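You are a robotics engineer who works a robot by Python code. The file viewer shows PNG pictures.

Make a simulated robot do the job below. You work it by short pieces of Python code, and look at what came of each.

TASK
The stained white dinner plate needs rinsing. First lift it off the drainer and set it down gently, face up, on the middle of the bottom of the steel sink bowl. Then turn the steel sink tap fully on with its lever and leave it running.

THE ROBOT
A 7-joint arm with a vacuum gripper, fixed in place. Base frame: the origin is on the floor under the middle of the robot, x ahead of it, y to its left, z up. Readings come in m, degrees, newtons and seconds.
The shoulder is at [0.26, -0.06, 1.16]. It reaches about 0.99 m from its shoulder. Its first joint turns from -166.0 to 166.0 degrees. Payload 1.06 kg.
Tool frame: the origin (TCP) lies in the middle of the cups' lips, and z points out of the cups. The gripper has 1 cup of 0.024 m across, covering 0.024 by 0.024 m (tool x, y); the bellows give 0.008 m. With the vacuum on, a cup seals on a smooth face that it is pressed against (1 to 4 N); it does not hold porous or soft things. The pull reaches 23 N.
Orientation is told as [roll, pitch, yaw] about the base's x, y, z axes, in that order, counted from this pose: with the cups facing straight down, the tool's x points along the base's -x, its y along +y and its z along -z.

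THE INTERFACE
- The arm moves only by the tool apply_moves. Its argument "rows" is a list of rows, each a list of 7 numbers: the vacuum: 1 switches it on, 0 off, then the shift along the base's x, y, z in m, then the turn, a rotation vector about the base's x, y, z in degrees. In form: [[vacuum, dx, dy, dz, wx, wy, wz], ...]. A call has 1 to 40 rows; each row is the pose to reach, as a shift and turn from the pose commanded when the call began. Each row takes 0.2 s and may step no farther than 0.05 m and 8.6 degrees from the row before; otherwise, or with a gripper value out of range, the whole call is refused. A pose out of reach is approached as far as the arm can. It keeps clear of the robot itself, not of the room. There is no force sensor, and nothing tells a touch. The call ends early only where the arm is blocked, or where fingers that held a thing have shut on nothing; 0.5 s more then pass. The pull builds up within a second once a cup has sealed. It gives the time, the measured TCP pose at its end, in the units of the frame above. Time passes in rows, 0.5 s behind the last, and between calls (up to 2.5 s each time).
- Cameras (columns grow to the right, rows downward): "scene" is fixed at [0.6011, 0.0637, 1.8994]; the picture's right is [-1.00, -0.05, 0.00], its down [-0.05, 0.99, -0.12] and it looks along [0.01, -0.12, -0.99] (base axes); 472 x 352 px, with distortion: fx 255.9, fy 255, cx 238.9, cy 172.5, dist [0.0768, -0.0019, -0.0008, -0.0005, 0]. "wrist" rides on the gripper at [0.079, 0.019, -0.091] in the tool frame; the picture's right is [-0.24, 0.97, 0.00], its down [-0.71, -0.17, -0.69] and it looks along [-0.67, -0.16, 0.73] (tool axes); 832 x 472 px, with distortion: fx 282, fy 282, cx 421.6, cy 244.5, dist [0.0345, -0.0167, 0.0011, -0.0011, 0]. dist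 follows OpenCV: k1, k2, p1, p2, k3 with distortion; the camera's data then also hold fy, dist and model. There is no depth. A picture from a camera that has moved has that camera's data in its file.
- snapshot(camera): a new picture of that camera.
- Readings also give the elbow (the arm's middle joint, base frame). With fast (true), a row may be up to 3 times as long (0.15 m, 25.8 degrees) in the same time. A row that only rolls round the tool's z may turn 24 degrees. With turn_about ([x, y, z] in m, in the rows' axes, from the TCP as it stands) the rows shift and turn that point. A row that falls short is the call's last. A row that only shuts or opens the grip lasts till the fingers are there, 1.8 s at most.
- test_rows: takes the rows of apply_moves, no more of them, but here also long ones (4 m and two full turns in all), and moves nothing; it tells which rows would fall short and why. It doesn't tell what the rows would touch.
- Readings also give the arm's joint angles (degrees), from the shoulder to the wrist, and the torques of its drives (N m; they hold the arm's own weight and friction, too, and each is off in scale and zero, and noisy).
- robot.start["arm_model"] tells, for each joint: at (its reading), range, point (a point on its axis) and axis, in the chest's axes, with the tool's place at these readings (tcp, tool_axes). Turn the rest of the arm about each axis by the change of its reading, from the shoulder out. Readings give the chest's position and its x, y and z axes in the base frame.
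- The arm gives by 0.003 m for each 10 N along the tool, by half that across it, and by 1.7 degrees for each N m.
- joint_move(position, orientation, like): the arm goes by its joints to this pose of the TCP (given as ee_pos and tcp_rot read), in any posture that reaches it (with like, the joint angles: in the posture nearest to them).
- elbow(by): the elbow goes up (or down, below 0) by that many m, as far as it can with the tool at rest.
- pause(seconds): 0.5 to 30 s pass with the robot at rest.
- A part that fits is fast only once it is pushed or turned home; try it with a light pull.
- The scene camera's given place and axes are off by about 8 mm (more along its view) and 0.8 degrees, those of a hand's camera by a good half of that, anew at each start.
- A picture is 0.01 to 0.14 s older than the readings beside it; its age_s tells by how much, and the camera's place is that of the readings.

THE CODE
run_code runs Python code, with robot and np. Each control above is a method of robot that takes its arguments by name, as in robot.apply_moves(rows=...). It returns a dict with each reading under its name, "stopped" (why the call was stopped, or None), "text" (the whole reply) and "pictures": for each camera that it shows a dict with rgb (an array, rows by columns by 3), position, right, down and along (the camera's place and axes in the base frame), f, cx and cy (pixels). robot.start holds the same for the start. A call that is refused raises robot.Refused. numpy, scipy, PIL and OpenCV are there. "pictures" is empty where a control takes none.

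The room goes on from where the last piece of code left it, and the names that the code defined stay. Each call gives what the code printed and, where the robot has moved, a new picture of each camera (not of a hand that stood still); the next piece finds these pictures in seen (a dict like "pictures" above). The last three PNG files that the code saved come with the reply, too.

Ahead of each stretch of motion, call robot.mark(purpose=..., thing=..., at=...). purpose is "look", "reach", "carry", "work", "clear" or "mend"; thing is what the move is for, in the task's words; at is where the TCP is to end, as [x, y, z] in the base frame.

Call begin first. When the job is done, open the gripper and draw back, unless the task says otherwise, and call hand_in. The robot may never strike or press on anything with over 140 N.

Request:
begin()

```text
The code runs in /workdir/runs/start0.
t: 0.0
ee_pos: [0.4444, -0.3903, 1.1545]
tcp_rot: [0.0, 0.1, -0.1]
joint angles: [50.3, 4.5, -0.3, 127.5, 0.0, 48.0, -50.7]
joint torques: [0.41, -11.93, 0.17, -8.05, -0.53, 0.08, -0.08]
elbow: [0.3076, -0.1127, 1.5712]
chest position: [0.2608, -0.0018, 1.159]
chest axes: [[1.0, 0.0, -0.0009], [0.0, 1.0, 0.0007], [0.0009, -0.0007, 1.0]]
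at 0 s; pictures: scene, wrist
```

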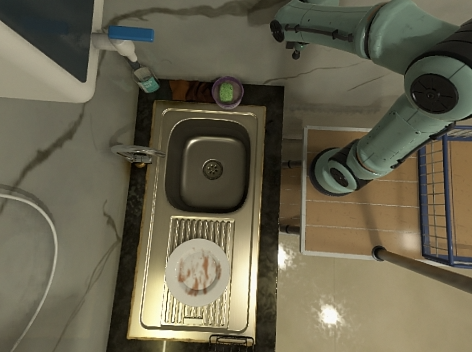

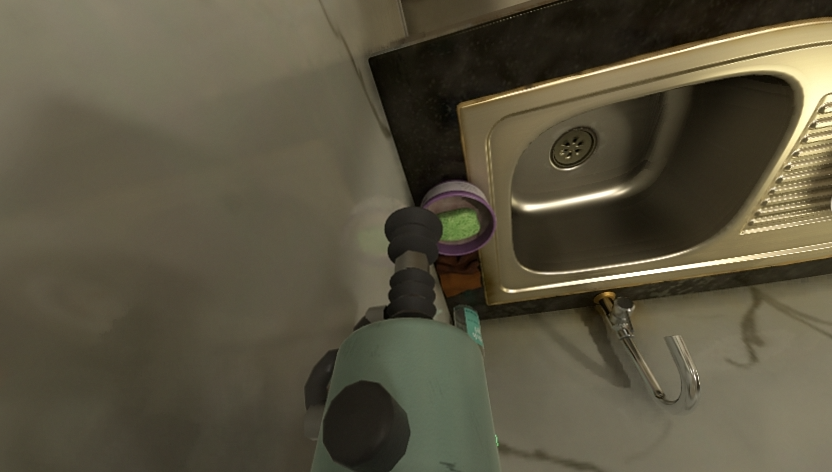

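```python
from PIL import Image
import cv2
s=robot.start
print({k:v for k,v in s.items() if k not in('pictures',)})
for k,p in s['pictures'].items():
    print(k,{a:b for a,b in p.items() if a!='rgb'})
sc=s['pictures']['scene']; wr=s['pictures']['wrist']
Image.fromarray(sc['rgb']).resize((472*3,352*3),Image.LANCZOS).save('sc.png')
Image.fromarray(sc['rgb'][110:210,90:210]).resize((1200,1000),Image.BICUBIC).save('sc_tap.png')
Image.fromarray(wr['rgb'][270:430,560:740]).resize((1260,1120),Image.BICUBIC).save('wr_tap.png')
```

```text
{'stopped': None, 'text': 't: 0.0\nee_pos: [0.4444, -0.3903, 1.1545]\ntcp_rot: [0.0, 0.1, -0.1]\njoint angles: [50.3, 4.5, -0.3, 127.5, 0.0, 48.0, -50.7]\njoint torques: [0.41, -11.93, 0.17, -8.05, -0.53, 0.08, -0.08]\nelbow: [0.3076, -0.1127, 1.5712]\nchest position: [0.2608, -0.0018, 1.159]\nchest axes: [[1.0, 0.0, -0.0009], [0.0, 1.0, 0.0007], [0.0009, -0.0007, 1.0]]', 't': 0.0, 'ee_pos': [0.4444, -0.3903, 1.1545], 'tcp_rot': [0.0, 0.1, -0.1], 'joint angles': [50.3, 4.5, -0.3, 127.5, 0.0, 48.0, -50.7], 'joint torques': [0.41, -11.93, 0.17, -8.05, -0.53, 0.08, -0.08], 'elbow': [0.3076, -0.1127, 1.5712], 'chest position': [0.2608, -0.0018, 1.159], 'chest axes': [[1.0, 0.0, -0.0009], [0.0, 1.0, 0.0007], [0.0009, -0.0007, 1.0]], 'arm_model': {'at': [50.33, 4.52, -0.35, 127.47, 0.03, 48.01, -50.7], 'range': [[-164.0, 164.0], [-84.0, 118.0], [-147.0, 147.0], [2.0, 147.0], [-164.0, 164.0], [-115.0, 115.0], [-172.0, 172.0]], 'point': [[-0.0009, -0.0593, -0.1494], [-0.001, -0.0592, 0.0006], [0.0051, -0.0667, 0.1242], [0.0444, -0.1145, 0.4097], [0.1165, -0.2025, 0.3607], [0.1813, -0.3891, 0.1941], [0.1813, -0.3892, 0.1241]], 'axis': [[0.0009, -0.0007, -1.0], [0.7697, 0.6384, 0.0002], [0.0494, -0.06, 0.997], [0.7736, 0.6337, -0.0002], [0.4713, -0.5756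, -0.6682], [0.7738, 0.6334, 0.0002], [0.0009, -0.0007, -1.0]], 'slides': [False, False, False, False, False, False, False], 'tcp': [0.1814, -0.3892, -0.0039], 'tool_axes': [[-1.0, 0.0, -0.0009], [0.0, 1.0, -0.0007], [0.0009, -0.0007, -1.0]]}}
scene {'position': array([0.6011, 0.0637, 1.8994]), 'right': array([-0.9987, -0.0515,  0.    ]), 'down': array([-0.0511,  0.9912, -0.1219]), 'along': array([ 0.0063, -0.1218, -0.9925]), 'f': 255.9, 'cx': 238.9, 'cy': 172.5, 'fy': 255.0, 'dist': array([ 0.0768, -0.0019, -0.0008, -0.0005,  0.    ]), 'model': 'radial', 'age_s': 0.029}
wrist {'position': array([ 0.3645, -0.3721,  1.2449]), 'right': array([0.2341, 0.9722, 0.    ]), 'down': array([ 0.7083, -0.1706,  0.6851]), 'along': array([ 0.666 , -0.1603, -0.7285]), 'f': 282.0, 'cx': 421.6, 'cy': 244.5, 'fy': 282.0, 'dist': array([ 0.0345, -0.0167,  0.0011, -0.0011,  0.    ]), 'model': 'radial', 'age_s': 0.044}
at 0 s; pictures: sc.png, sc_tap.png, wr_tap.png
```

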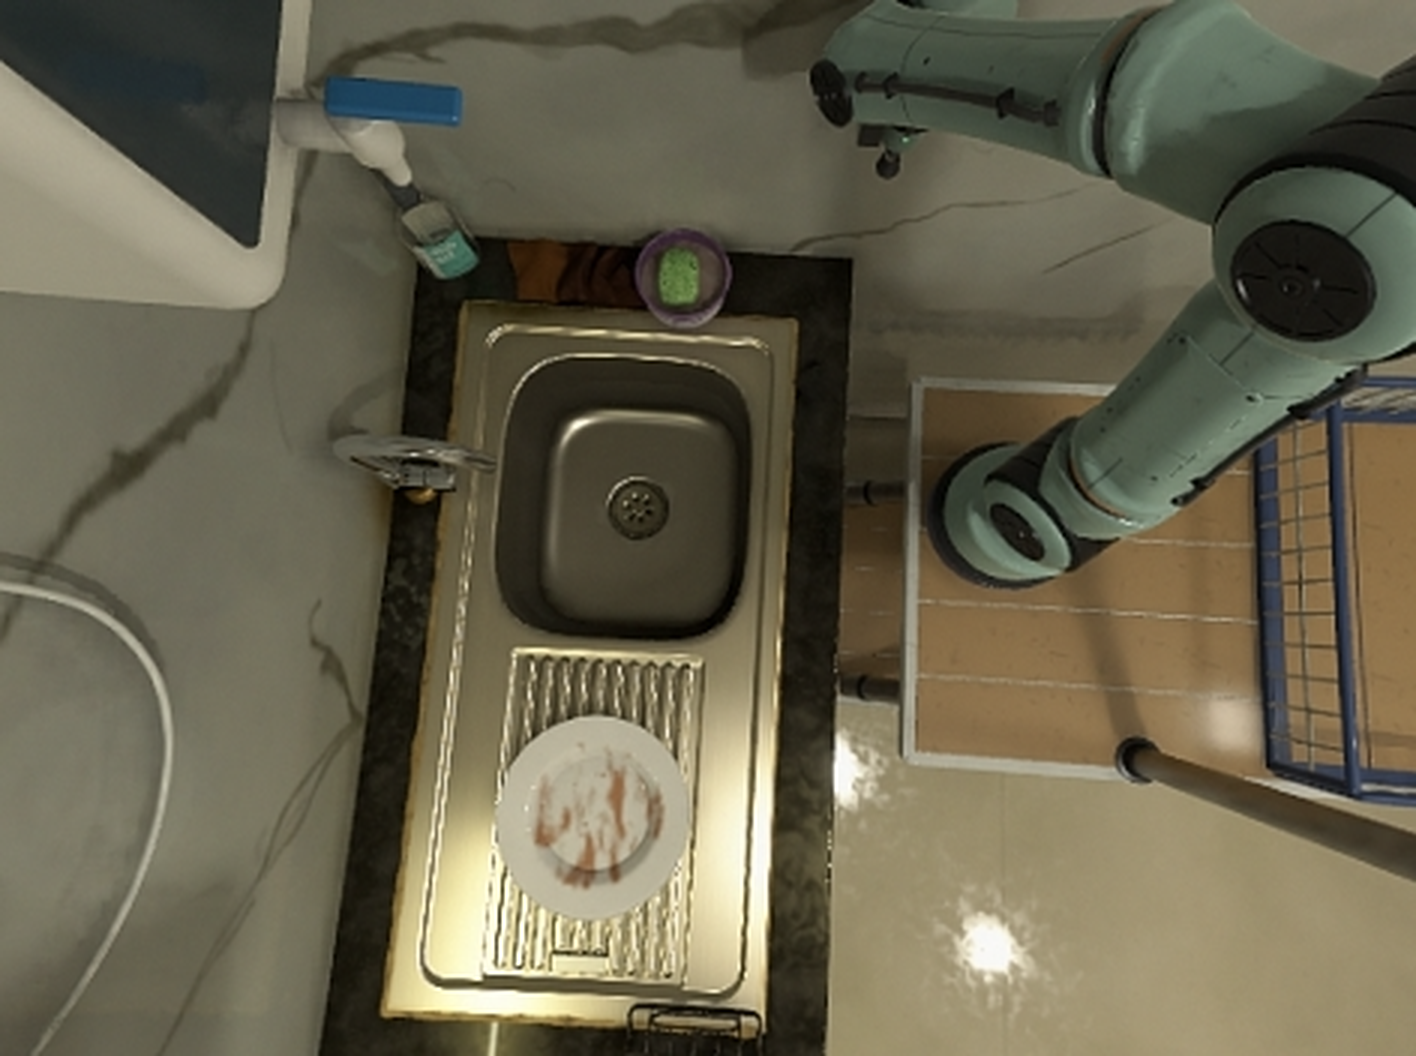

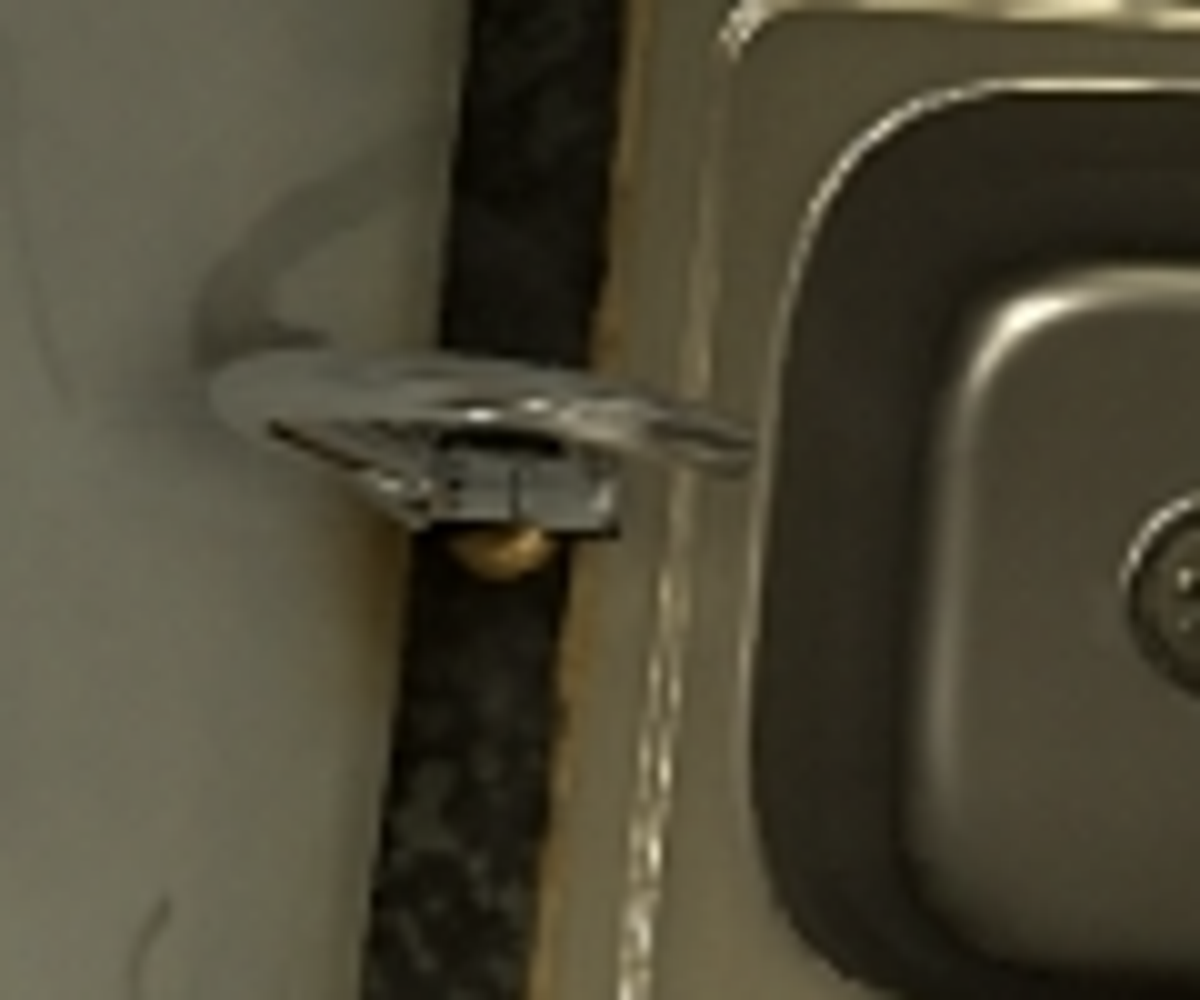

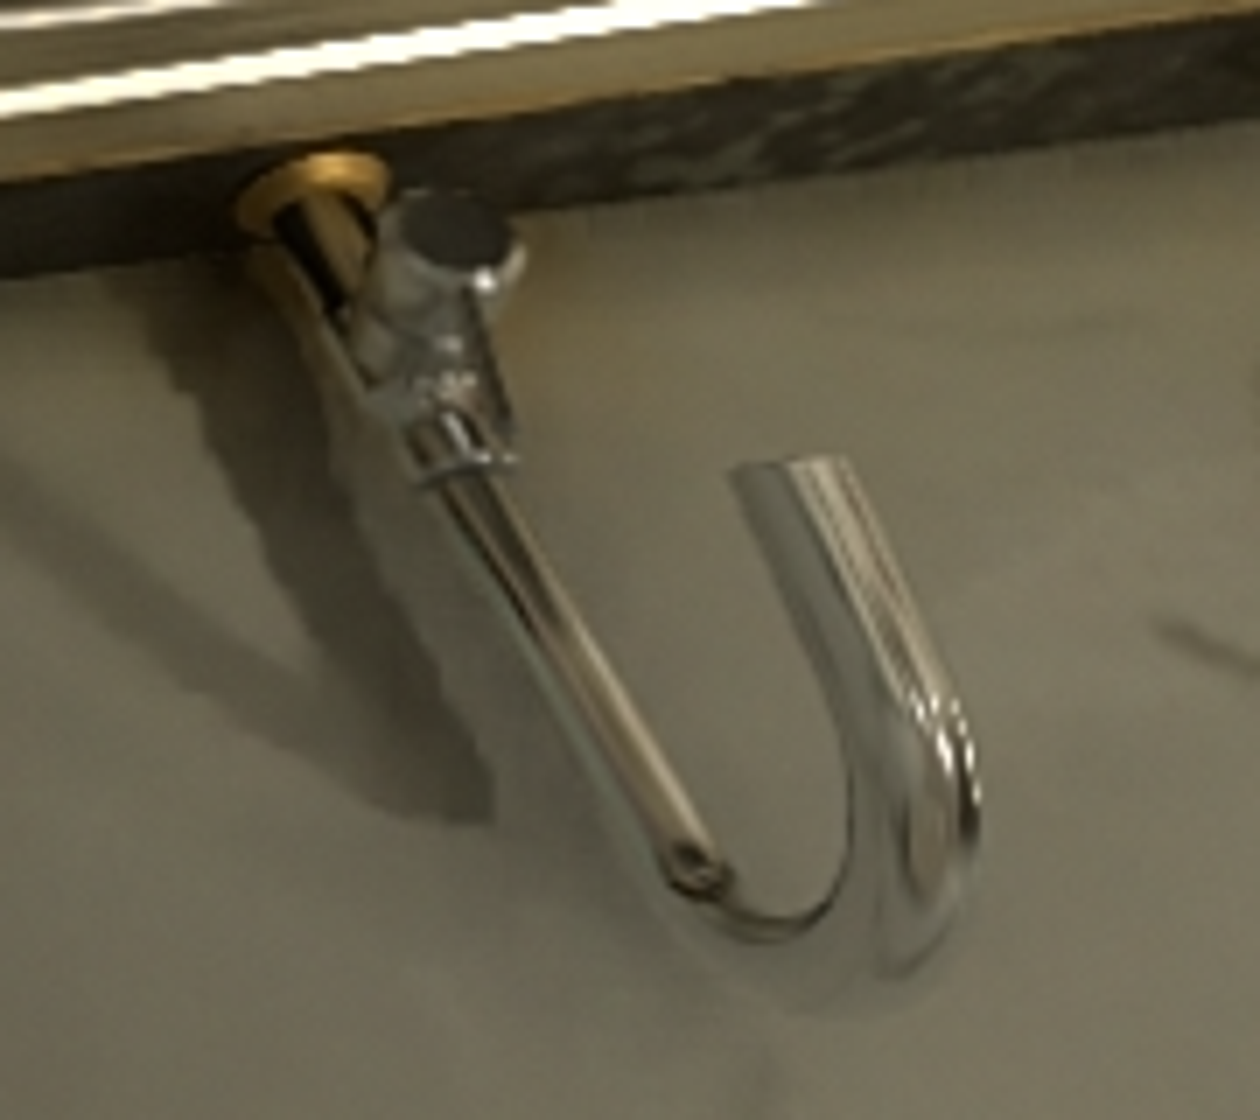

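```python
def KD(p):
    return np.array([[p['f'],0,p['cx']],[0,p['fy'],p['cy']],[0,0,1.]]),np.array(p['dist'],float)
def RM(p): return np.array([p['right'],p['down'],p['along']]).T
def ray(p,uv):
    K,D=KD(p)
    n=cv2.undistortPointsIter(np.array([[uv]],float),K,D,None,None,(3,100,1e-9))[0,0]
    d=RM(p)@np.array([n[0],n[1],1.]); return np.array(p['position']),d/np.linalg.norm(d)
def proj(p,X):
    K,D=KD(p); X=np.atleast_2d(X).astype(float)
    c=(X-p['position'])@RM(p)
    return cv2.projectPoints(c,np.zeros(3),np.zeros(3),K,D)[0][:,0]
def tri(*obs):
    A=np.zeros((3,3));b=np.zeros(3);rs=[]
    for p,uv in obs:
        o,d=ray(p,uv);M=np.eye(3)-np.outer(d,d);A+=M;b+=M@o;rs.append((o,M))
    X=np.linalg.solve(A,b)
    return X.round(4),[round(float(np.linalg.norm(M@(X-o))),4) for o,M in rs]
def onz(p,uv,z):
    o,d=ray(p,uv);return o+d*(z-o[2])/d[2]
def crop(p,box,k,name,gain=1):
    x0,y0,x1,y1=box
    im=np.clip(p['rgb'][y0:y1,x0:x1].astype(float)*gain,0,255).astype(np.uint8)
    Image.fromarray(im).resize(((x1-x0)*k,(y1-y0)*k),Image.BICUBIC).save(name)
S=lambda x,y:((x+.5)/3-.5,(y+.5)/3-.5)
print('drain',tri((sc,S(638,507)),(wr,(573,148))))
print('sink corner near',tri((sc,S(798,319)),(wr,(458,104))))
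print('sink corner far',tri((sc,S(463,300)),(wr,(487,305))))
print('counter corner',tri((sc,S(852,258)),(wr,(369,58))))
print('hub face',tri((sc,(151,159)),(wr,(625,302.3))))
print('tap base',tri((sc,(139.7,162.5)),(wr,(604.3,297.5))))
print('spout',tri((sc,(164,154.5)),(wr,(672.5,335.5))))
crop(wr,(430,0,832,330),3,'w1.png',1.3)
crop(sc,(150,225,250,320),10,'s1.png')
```

```text
drain (array([ 0.738 , -0.1016,  0.6066]), [0.0095, 0.0095])
sink corner near (array([ 0.5029, -0.3575,  0.833 ]), [0.0066, 0.0066])
sink corner far (array([ 0.9838, -0.3569,  0.8351]), [0.0056, 0.0056])
counter corner (array([ 0.4271, -0.4594,  0.817 ]), [0.0064, 0.0064])
hub face (array([ 0.9471, -0.0859,  0.8998]), [0.0108, 0.0108])
tap base (array([ 1.0174, -0.0819,  0.8352]), [0.007, 0.007])
spout (array([ 0.8656, -0.0886,  1.0153]), [0.0075, 0.0075])
at 0 s; pictures: w1.png, s1.png
```

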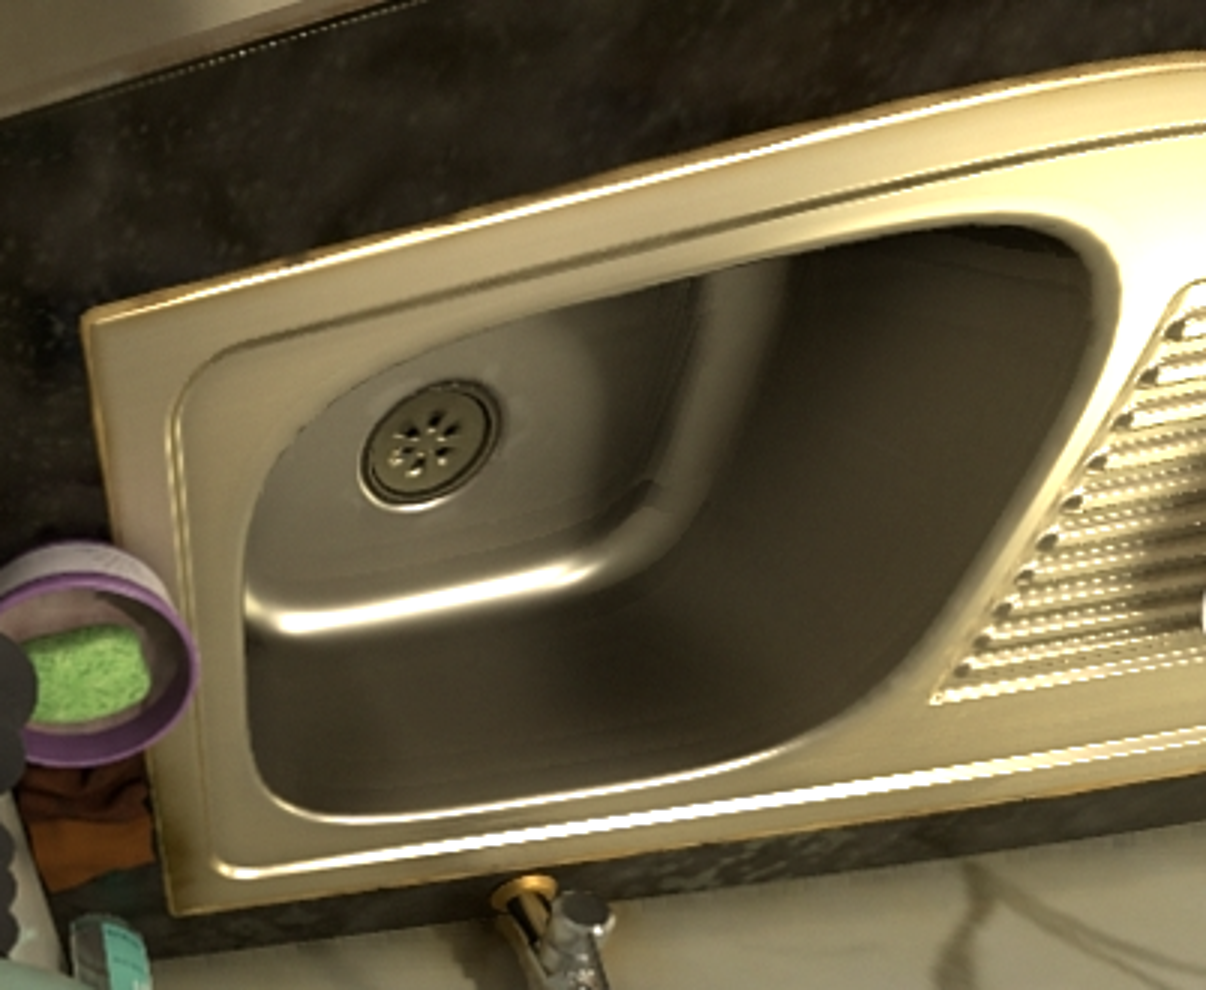

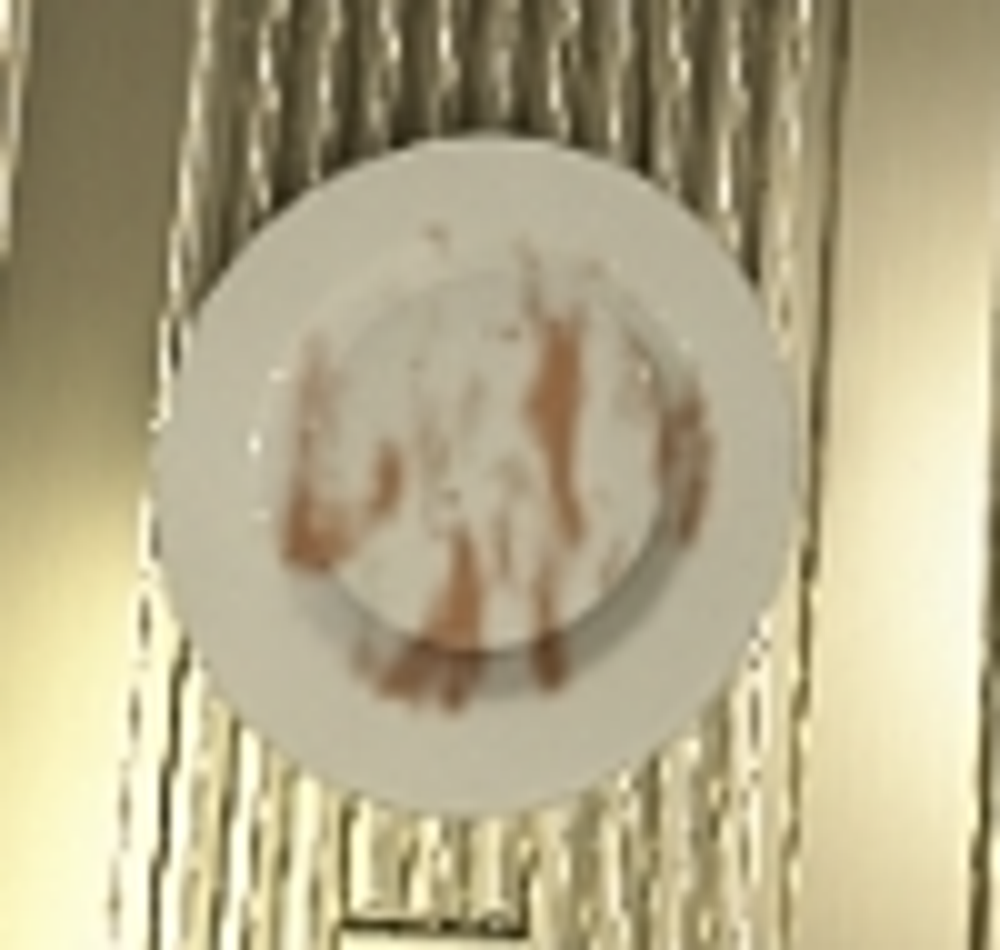

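```python
from scipy.spatial.transform import Rotation as Ro
from scipy.optimize import least_squares
pts=[(480,132),(300,195),(185,335),(152,480),(200,670),(300,770),(460,818),(640,762),(760,640),(806,470),(765,300),(650,180)]
P=np.array([onz(sc,(150+(x+.5)/10-.5,225+(y+.5)/10-.5),0.85) for x,y in pts])
def circ(P):
    A=np.c_[2*P[:,:2],np.ones(len(P))];w=np.linalg.lstsq(A,(P[:,:2]**2).sum(1),rcond=None)[0]
    return w[:2],np.sqrt(w[2]+w[0]**2+w[1]**2)
print(circ(P))
for n,uv in dict(far=(495,500),near=(750,500),right=(630,355),left=(620,638),c1=(383,1017),c2=(765,1030),wall=(380,600)).items(): print(n,onz(sc,S(*uv),0.83).round(3))
am=s['arm_model'];CH=np.array(s['chest position']);CA=np.array(s['chest axes']).T
def fk(q):
    R=np.eye(3);t=np.zeros(3);pts=[]
    for i in range(7):
        p=np.array(am['point'][i]);a=np.array(am['axis'][i]);a=a/np.linalg.norm(a)
        pts.append(CH+CA@(R@p+t))
        Ri=Ro.from_rotvec(a*np.radians(q[i]-am['at'][i])).as_matrix()
        t=t+R@(p-Ri@p);R=R@Ri
    return CH+CA@(R@np.array(am['tcp'])+t),CA@R@np.array(am['tool_axes']).T,np.array(pts)
print(fk(s['joint angles']))
def smooth(n): 
    u=np.arange(1,n+1)/n; return u*u*(3-2*u)
def line(vac,d,n,w=(0,0,0)):
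    return [[vac,*(np.array(d)*k),*(np.array(w)*k)] for k in smooth(n)]
cmd=np.array(s['ee_pos'])
print(robot.test_rows(rows=line(0,np.array([0.745,0.335,0.95])-cmd,30))['text'])
```

```text
(array([0.74877909, 0.33171122]), np.float64(0.12634016303863388))
far [ 0.92  -0.078  0.83 ]
near [ 0.564 -0.096  0.83 ]
right [ 0.746 -0.298  0.83 ]
left [0.733 0.105 0.83 ]
c1 [0.993 0.584 0.83 ]
c2 [0.515 0.581 0.83 ]
wall [1.062 0.069 0.83 ]
(array([ 0.44249736, -0.39067045,  1.15465882]), array([[-9.99999259e-01, -1.74439732e-03, -2.46428325e-04],
       [-1.74308760e-03,  9.99998949e-01, -2.01832421e-04],
       [ 2.46779895e-04, -2.01402407e-04, -1.00000125e+00]]), array([[ 0.25976554, -0.06099542,  1.0095593 ],
       [ 0.25980054, -0.0610004 ,  1.15955946],
       [ 0.2659882 , -0.06855048,  1.28315213],
       [ 0.30553324, -0.11643104,  1.56860499],
       [ 0.37770887, -0.20428741,  1.51945861],
       [ 0.44262442, -0.39066895,  1.35265895],
       [ 0.44254426, -0.39073419,  1.28265891]]))
every row is in reach
at 0 s; pictures: scene, wrist
```

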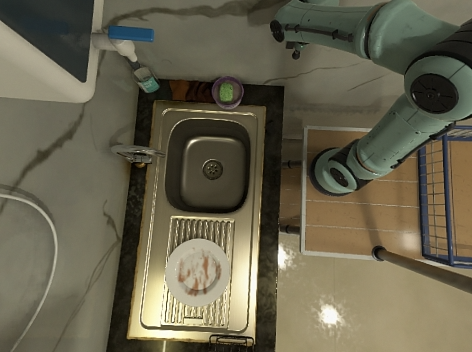

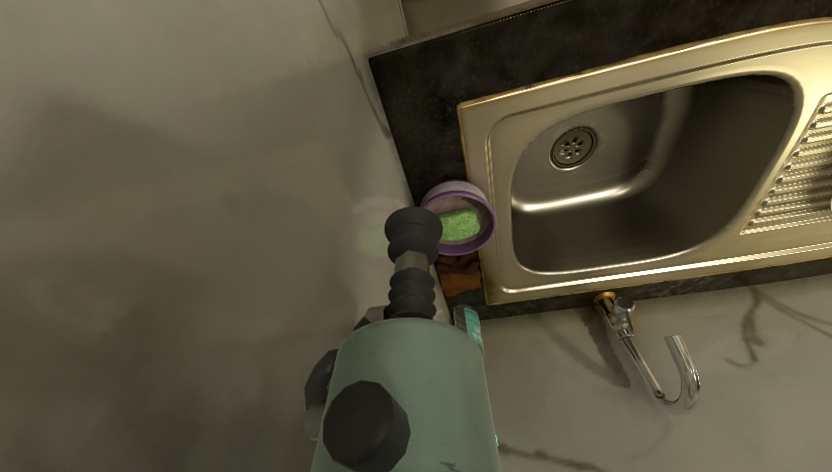

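```python
def pred(tcp):
    p=dict(wr);p['position']=wr['position']+np.array(tcp)-np.array(s['ee_pos']);return p
for tcp in [(0.62,0.0,1.03),(0.65,0.07,1.01),(0.68,0.15,0.99),(0.745,0.335,0.91)]:
    print(tcp,proj(pred(tcp),[[0.738,-0.1,0.61],[0.947,-0.086,0.9],[0.955,-0.086,0.96],[0.866,-0.088,1.015],[0.749,0.33,0.84]]).round().tolist())
```

```text
(0.62, 0.0, 1.03) [[384.0, 142.0], [418.0, 342.0], [419.0, 385.0], [397.0, 407.0], [763.0, 151.0]]
(0.65, 0.07, 1.01) [[340.0, 139.0], [367.0, 351.0], [363.0, 397.0], [320.0, 425.0], [715.0, 146.0]]
(0.68, 0.15, 0.99) [[285.0, 138.0], [304.0, 362.0], [293.0, 411.0], [219.0, 448.0], [643.0, 145.0]]
(0.745, 0.335, 0.91) [[121.0, 147.0], [109.0, 423.0], [76.0, 488.0], [16.0, 487.0], [417.0, 170.0]]
at 0 s; pictures: none, as the robot has not moved
```

```python
robot.mark(purpose='reach',thing='the stained white dinner plate',at=[0.749,0.332,0.84])
tgt=np.array([0.69,0.19,0.965])
r=robot.apply_moves(rows=line(0,tgt-cmd,21));cmd=tgt
print(r['text']);w1=r['pictures']['wrist'];s1=r['pictures']['scene'];r1=r
crop(w1,(0,0,832,472),2,'a.png')
crop(w1,(150,310,350,472),7,'b.png',1.3)
```

```text
t: 5.3
ee_pos: [0.6877, 0.1901, 0.9661]
tcp_rot: [0.0, 0.1, -0.1]
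joint angles: [-21.9, 36.3, 19.4, 119.0, -24.3, 28.4, 59.4]
joint torques: [0.5, -21.25, 2.15, -5.4, -0.25, 0.04, -0.09]
elbow: [0.5092, 0.0549, 1.4712]
joints allow a turn about the tool's z of: [190.0, -270.0]
chest position: [0.2613, -0.0006, 1.1593]
chest axes: [[1.0, 0.0, -0.0011], [0.0, 1.0, -0.0002], [0.0011, 0.0002, 1.0]]
Traceback (most recent call last):
  File "code5", line 5, in <module>
    print(r['text']);w1=r['pictures']['wrist'];s1=r['pictures']['scene'];r1=r
                        ~~~~~~~~~~~~~^^^^^^^^^
KeyError: 'wrist'
at 5 s; pictures: scene, wrist
```

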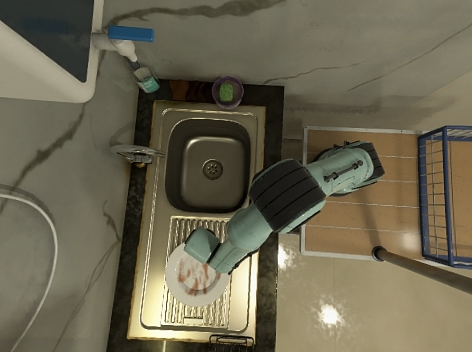

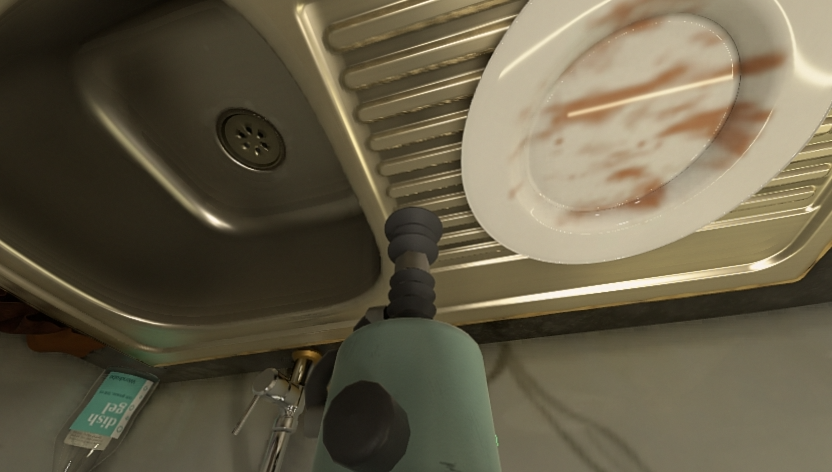

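```python
w1=seen['wrist'];s1=seen['scene'];r1=r;w0=wr
print({a:b for a,b in w1.items() if a!='rgb'})
crop(w1,(440,0,832,280),4,'a.png')
crop(w1,(210,335,340,472),8,'b.png',1.3)
crop(w1,(200,95,300,185),10,'c.png',1.8)
```

```text
{'position': array([0.6096, 0.208 , 1.0581]), 'right': array([2.363e-01, 9.717e-01, 6.000e-04]), 'down': array([ 0.7088, -0.1728,  0.6838]), 'along': array([ 0.6645, -0.1611, -0.7296]), 'f': 282.0, 'cx': 421.6, 'cy': 244.5, 'fy': 282.0, 'dist': array([ 0.0345, -0.0167,  0.0011, -0.0011,  0.    ]), 'model': 'radial', 'age_s': 0.034}
at 5 s; pictures: a.png, b.png, c.png
```

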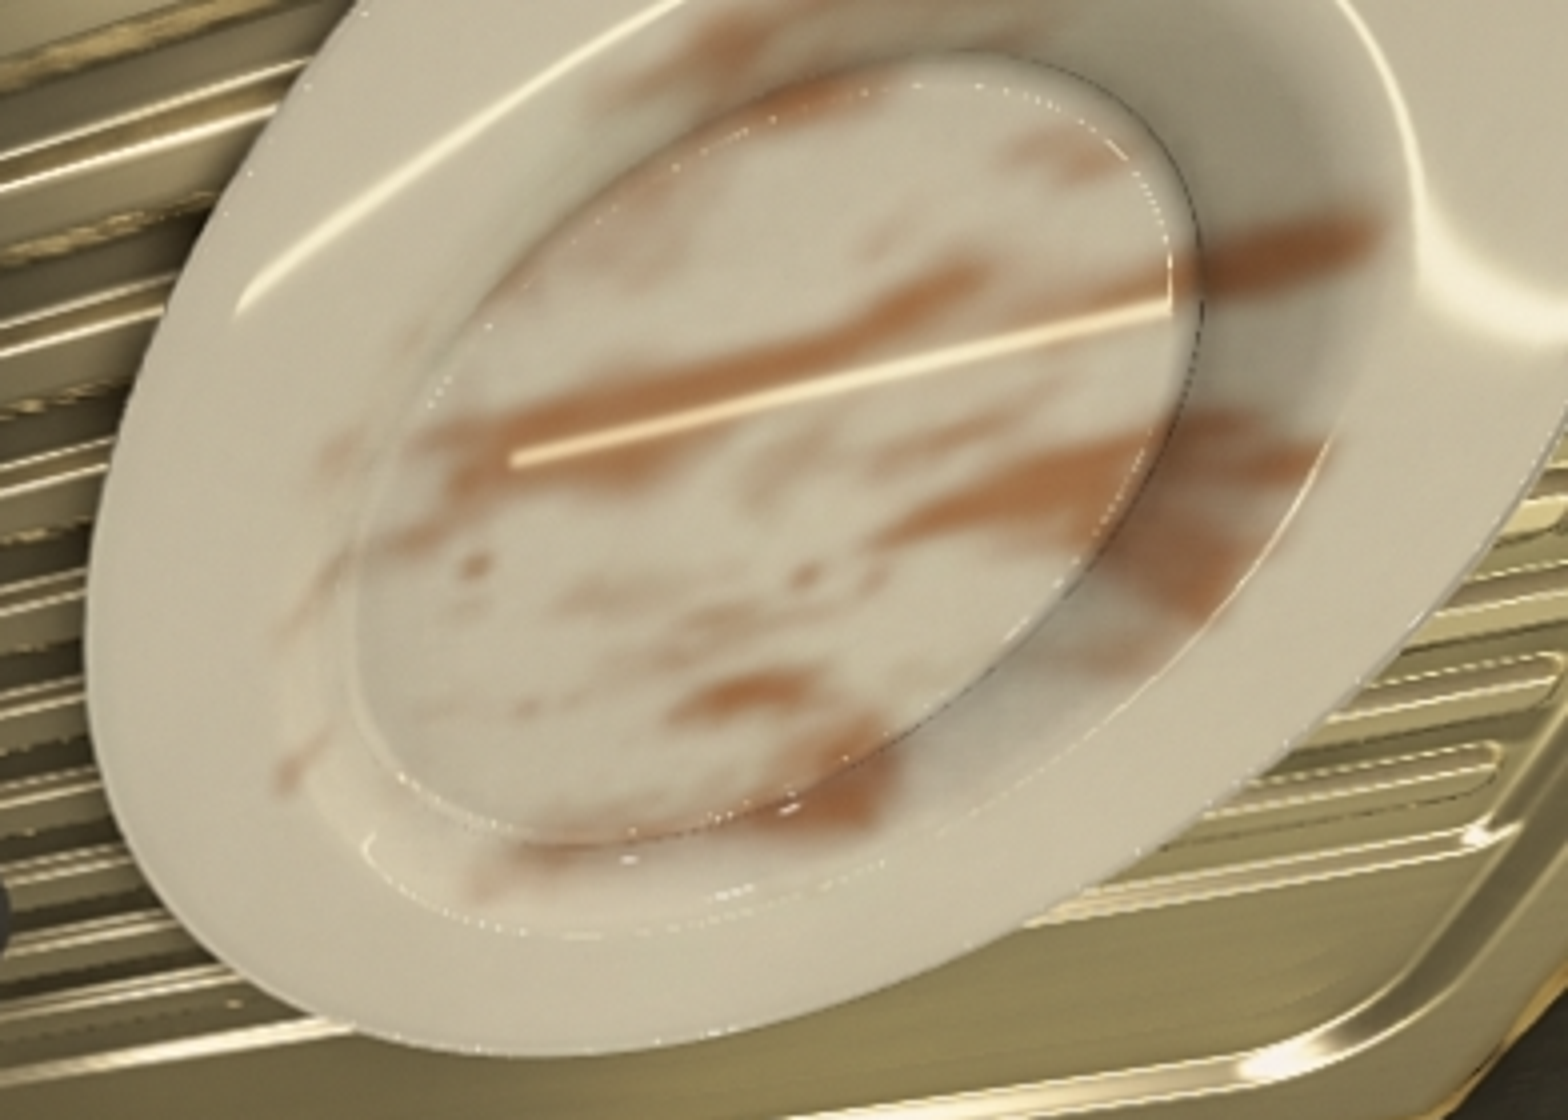

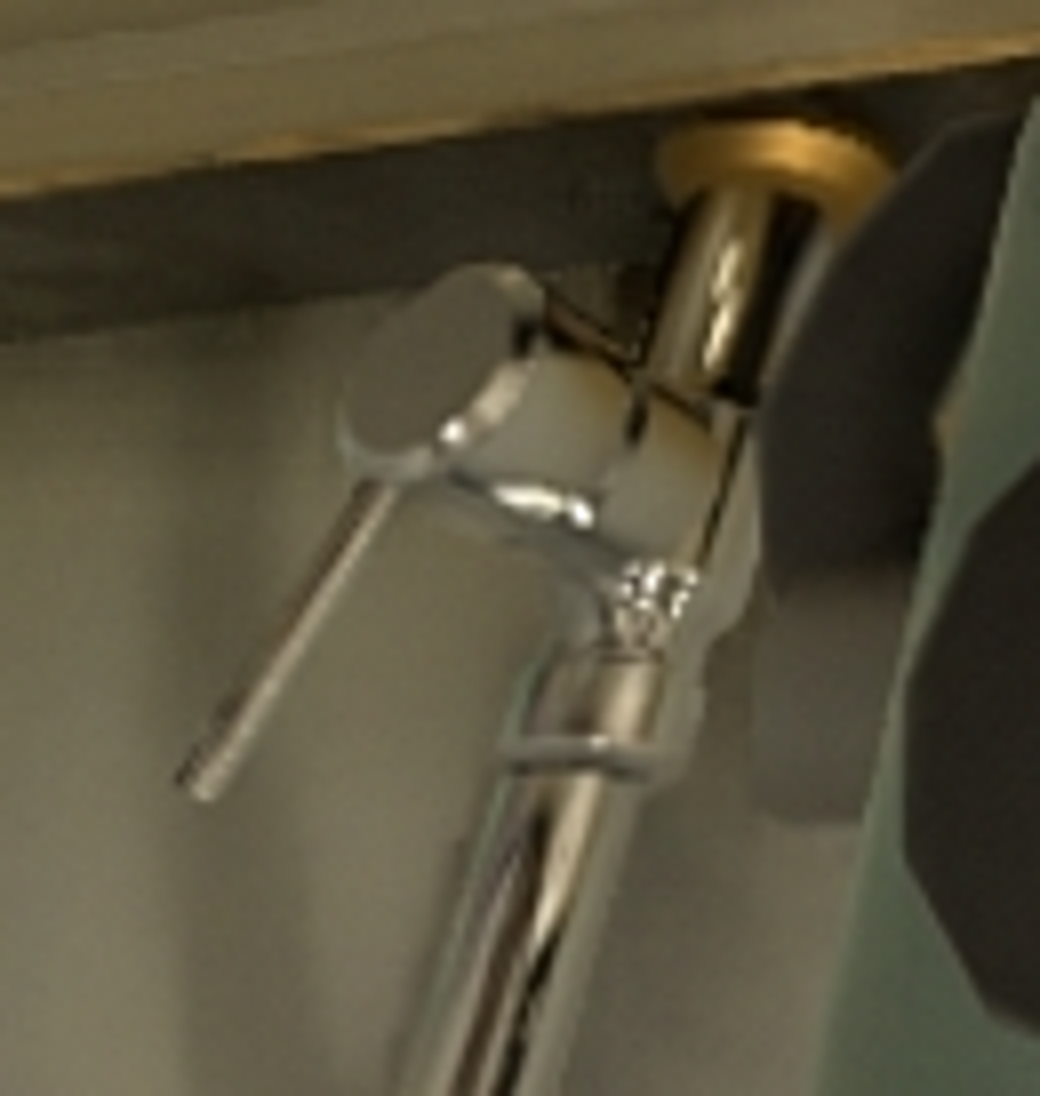

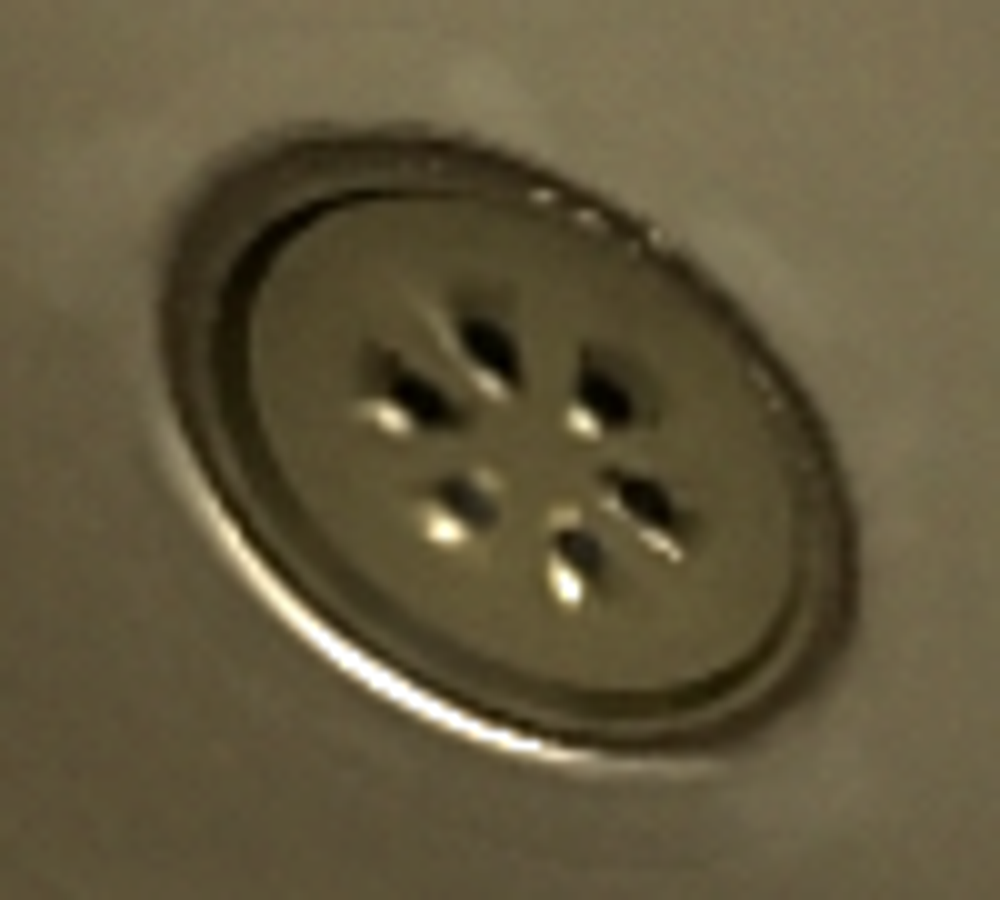

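```python
def C(box,k): return lambda x,y:(box[0]+(x+.5)/k-.5,box[1]+(y+.5)/k-.5)
Ca=C((440,0),4);Cb=C((210,335),8);Cc=C((200,95),10);Cs=C((150,225),10);Cw=C((430,0),3);Ct=C((560,270),7)
print('drain',tri((w0,Cw(428,444)),(w1,Cc(528,452))))
print('hub',tri((w0,Ct(457,230)),(w1,Cb(428,362))))
print('lever tip',tri((w0,Ct(505,455)),(w1,Cb(197,790))))
print('dot',tri((sc,Cs(510,332)),(w1,Ca(477,566))))
print('dot2',tri((sc,Cs(450,496)),(w1,Ca(806,576))))
print('dot3',tri((sc,Cs(436,236)),(w1,Ca(287,776))))
print('tcp px',proj(w1,r1['ee_pos']),proj(w0,s['ee_pos']),proj(sc,s['ee_pos']))
crop(w1,(360,190,470,330),8,'a.png',1.6)
crop(sc,(120,80,300,345),5,'b.png',1.0)
crop(w1,(0,0,832,472),2,'c.png',1.3)
```

```text
drain (array([ 0.729 , -0.0991,  0.6091]), [0.0016, 0.0016])
hub (array([ 0.9323, -0.083 ,  0.9043]), [0.0022, 0.0022])
lever tip (array([ 0.9414, -0.0996,  0.9639]), [0.0017, 0.0017])
dot (array([0.7437, 0.2957, 0.8103]), [0.0066, 0.0066])
dot2 (array([0.7577, 0.3564, 0.8249]), [0.0086, 0.0086])
dot3 (array([0.7767, 0.2537, 0.8251]), [0.003, 0.003])
tcp px [[423.92754133 234.18553414]] [[423.93587586 239.33378428]] [[297.99124431  57.42349085]]
at 5 s; pictures: a.png, b.png, c.png
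```

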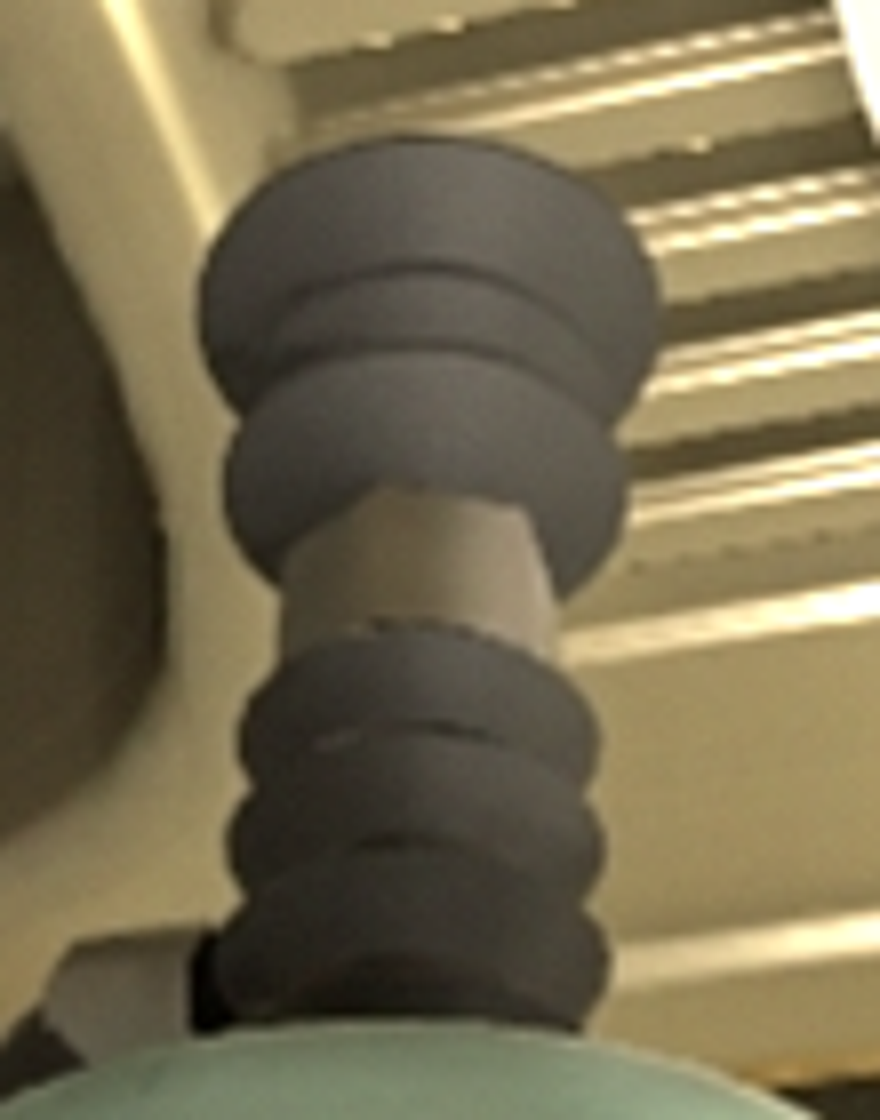

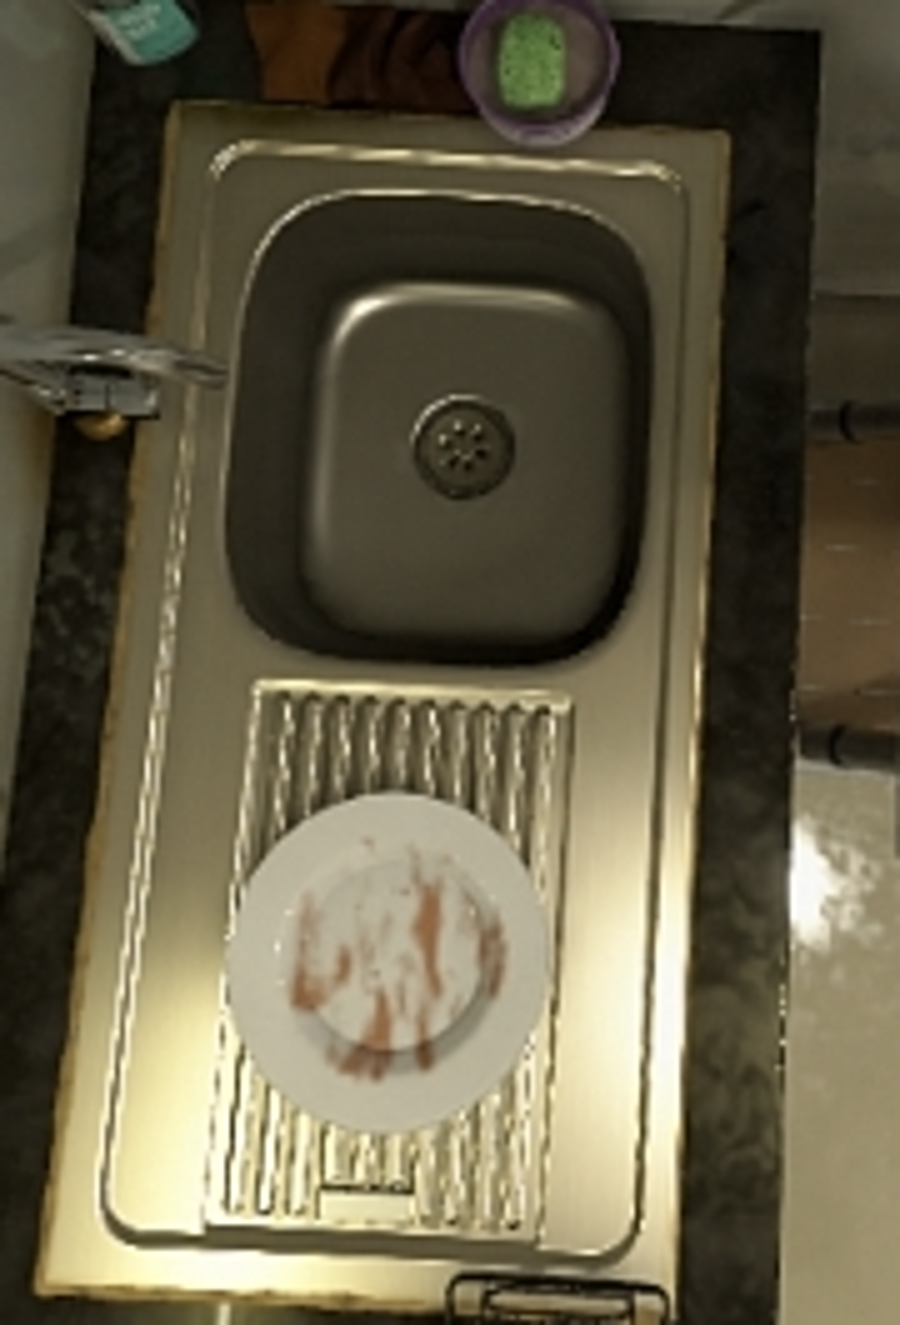

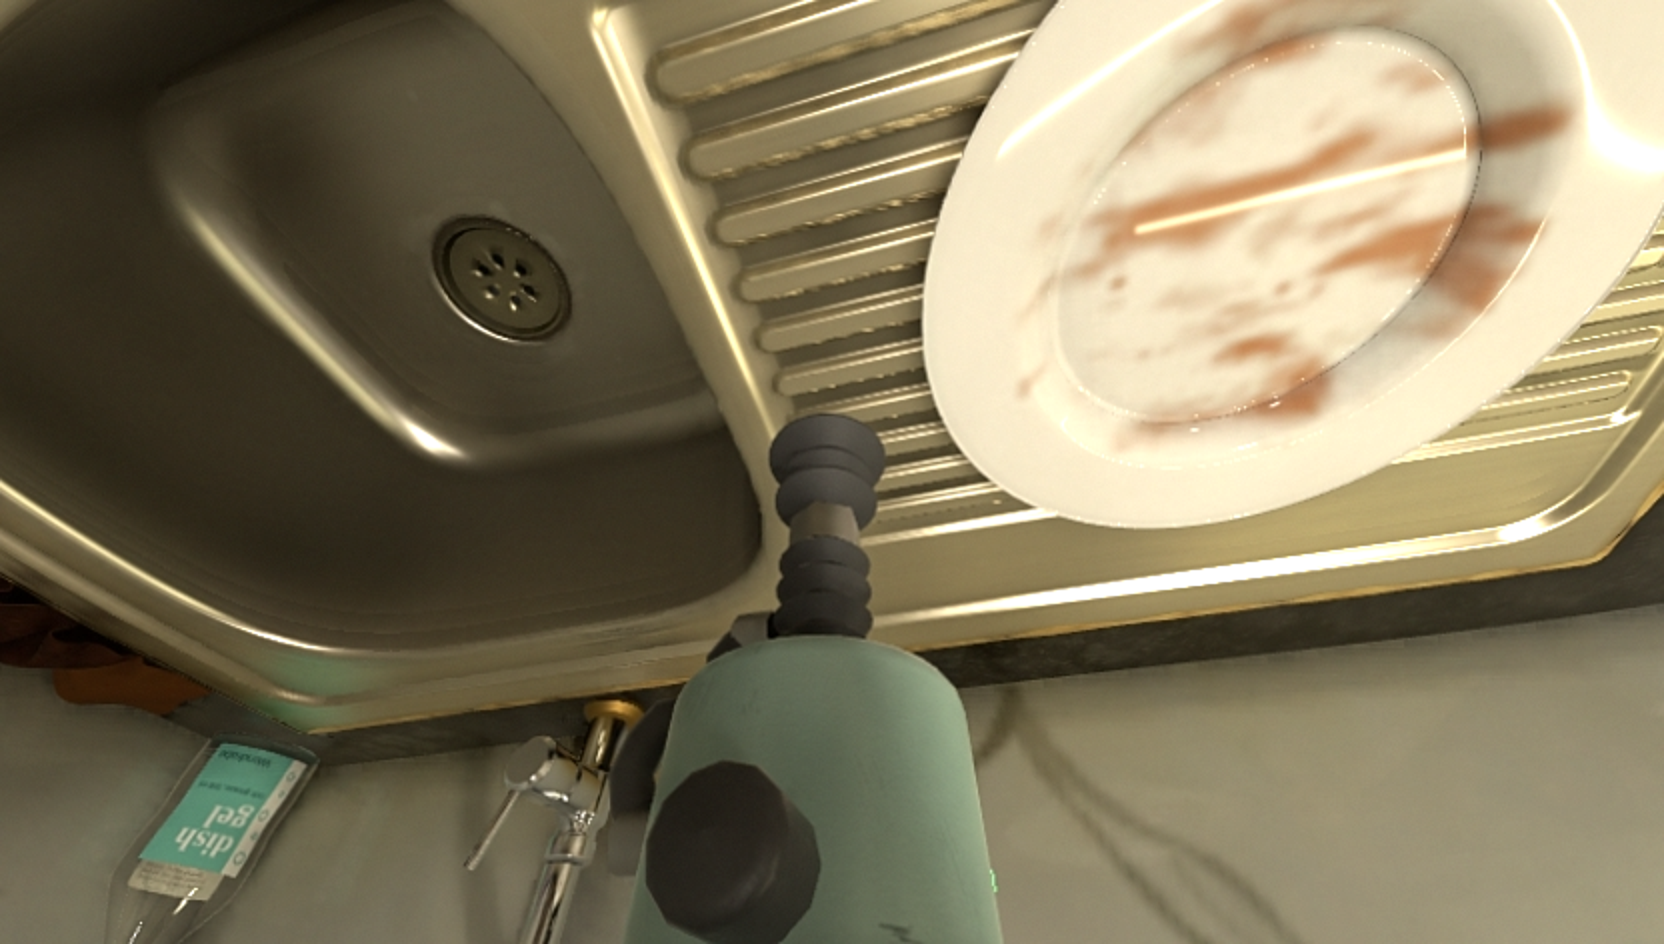

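```python
robot.mark(purpose='reach',thing='the stained white dinner plate',at=[0.745,0.335,0.828])
tgt=np.array([0.745,0.336,0.885])
r2=robot.apply_moves(rows=line(0,tgt-cmd,8));cmd=tgt
print(r2['text'])
```

```text
t: 7.3
ee_pos: [0.7427, 0.3371, 0.8861]
tcp_rot: [0.0, 0.1, -0.1]
joint angles: [-32.1, 56.4, 19.7, 91.7, -27.8, 36.9, 66.2]
joint torques: [0.05, -27.97, 2.41, -6.44, -0.44, -0.02, -0.01]
elbow: [0.5637, 0.1447, 1.3603]
joints allow a turn about the tool's z of: [160.0, -260.0]
chest position: [0.2614, -0.0003, 1.1593]
chest axes: [[1.0, 0.0, -0.0012], [0.0, 1.0, -0.0006], [0.0012, 0.0006, 1.0]]
at 7 s; pictures: scene, wrist
```

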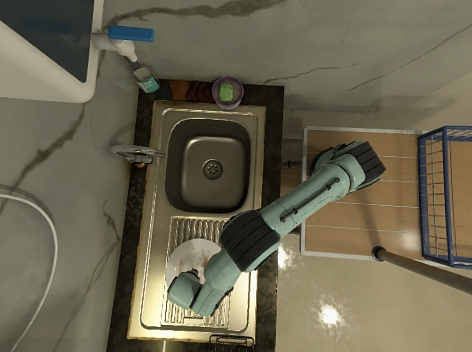

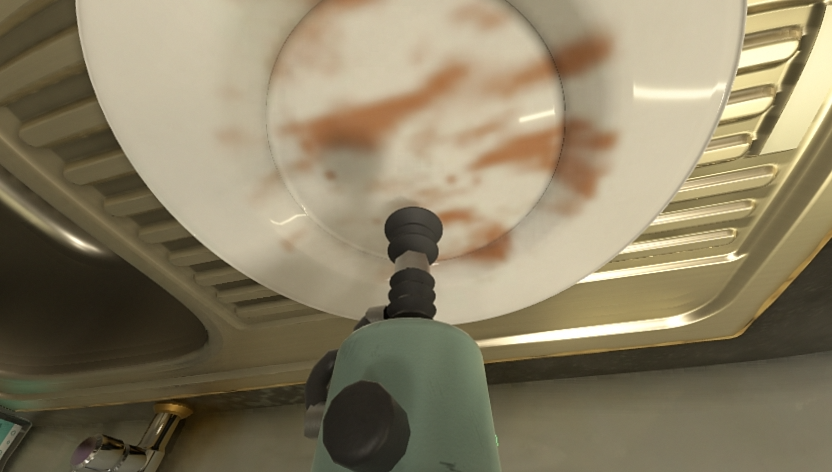

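```python
w2=seen['wrist'];s2=seen['scene']
print({a:b for a,b in w2.items() if a!='rgb'})
crop(w2,(240,0,640,290),4,'a.png')
crop(w2,(0,0,832,472),2,'b.png',1.2)
crop(w0,(350,30,610,330),5,'c.png',1.4)
for rr in (s,r1,r2): print(rr['ee_pos'],fk(rr['joint angles'])[0].round(4))
for rr,w in ((s,w0),(r1,w1),(r2,w2)): print(w['position']-rr['ee_pos'])
```

```text
{'position': array([0.6629, 0.3555, 0.9781]), 'right': array([ 0.2346,  0.9721, -0.0014]), 'down': array([ 0.7113, -0.1706,  0.6818]), 'along': array([ 0.6626, -0.161 , -0.7316]), 'f': 282.0, 'cx': 421.6, 'cy': 244.5, 'fy': 282.0, 'dist': array([ 0.0345, -0.0167,  0.0011, -0.0011,  0.    ]), 'model': 'radial', 'age_s': 0.053}
[0.4444, -0.3903, 1.1545] [ 0.4425 -0.3907  1.1547]
[0.6877, 0.1901, 0.9661] [0.6875 0.1888 0.9675]
[0.7427, 0.3371, 0.8861] [0.7405 0.3362 0.8868]
[-0.0799  0.0182  0.0904]
[-0.0781  0.0179  0.092 ]
[-0.0798  0.0184  0.092 ]
at 7 s; pictures: a.png, b.png, c.png
```

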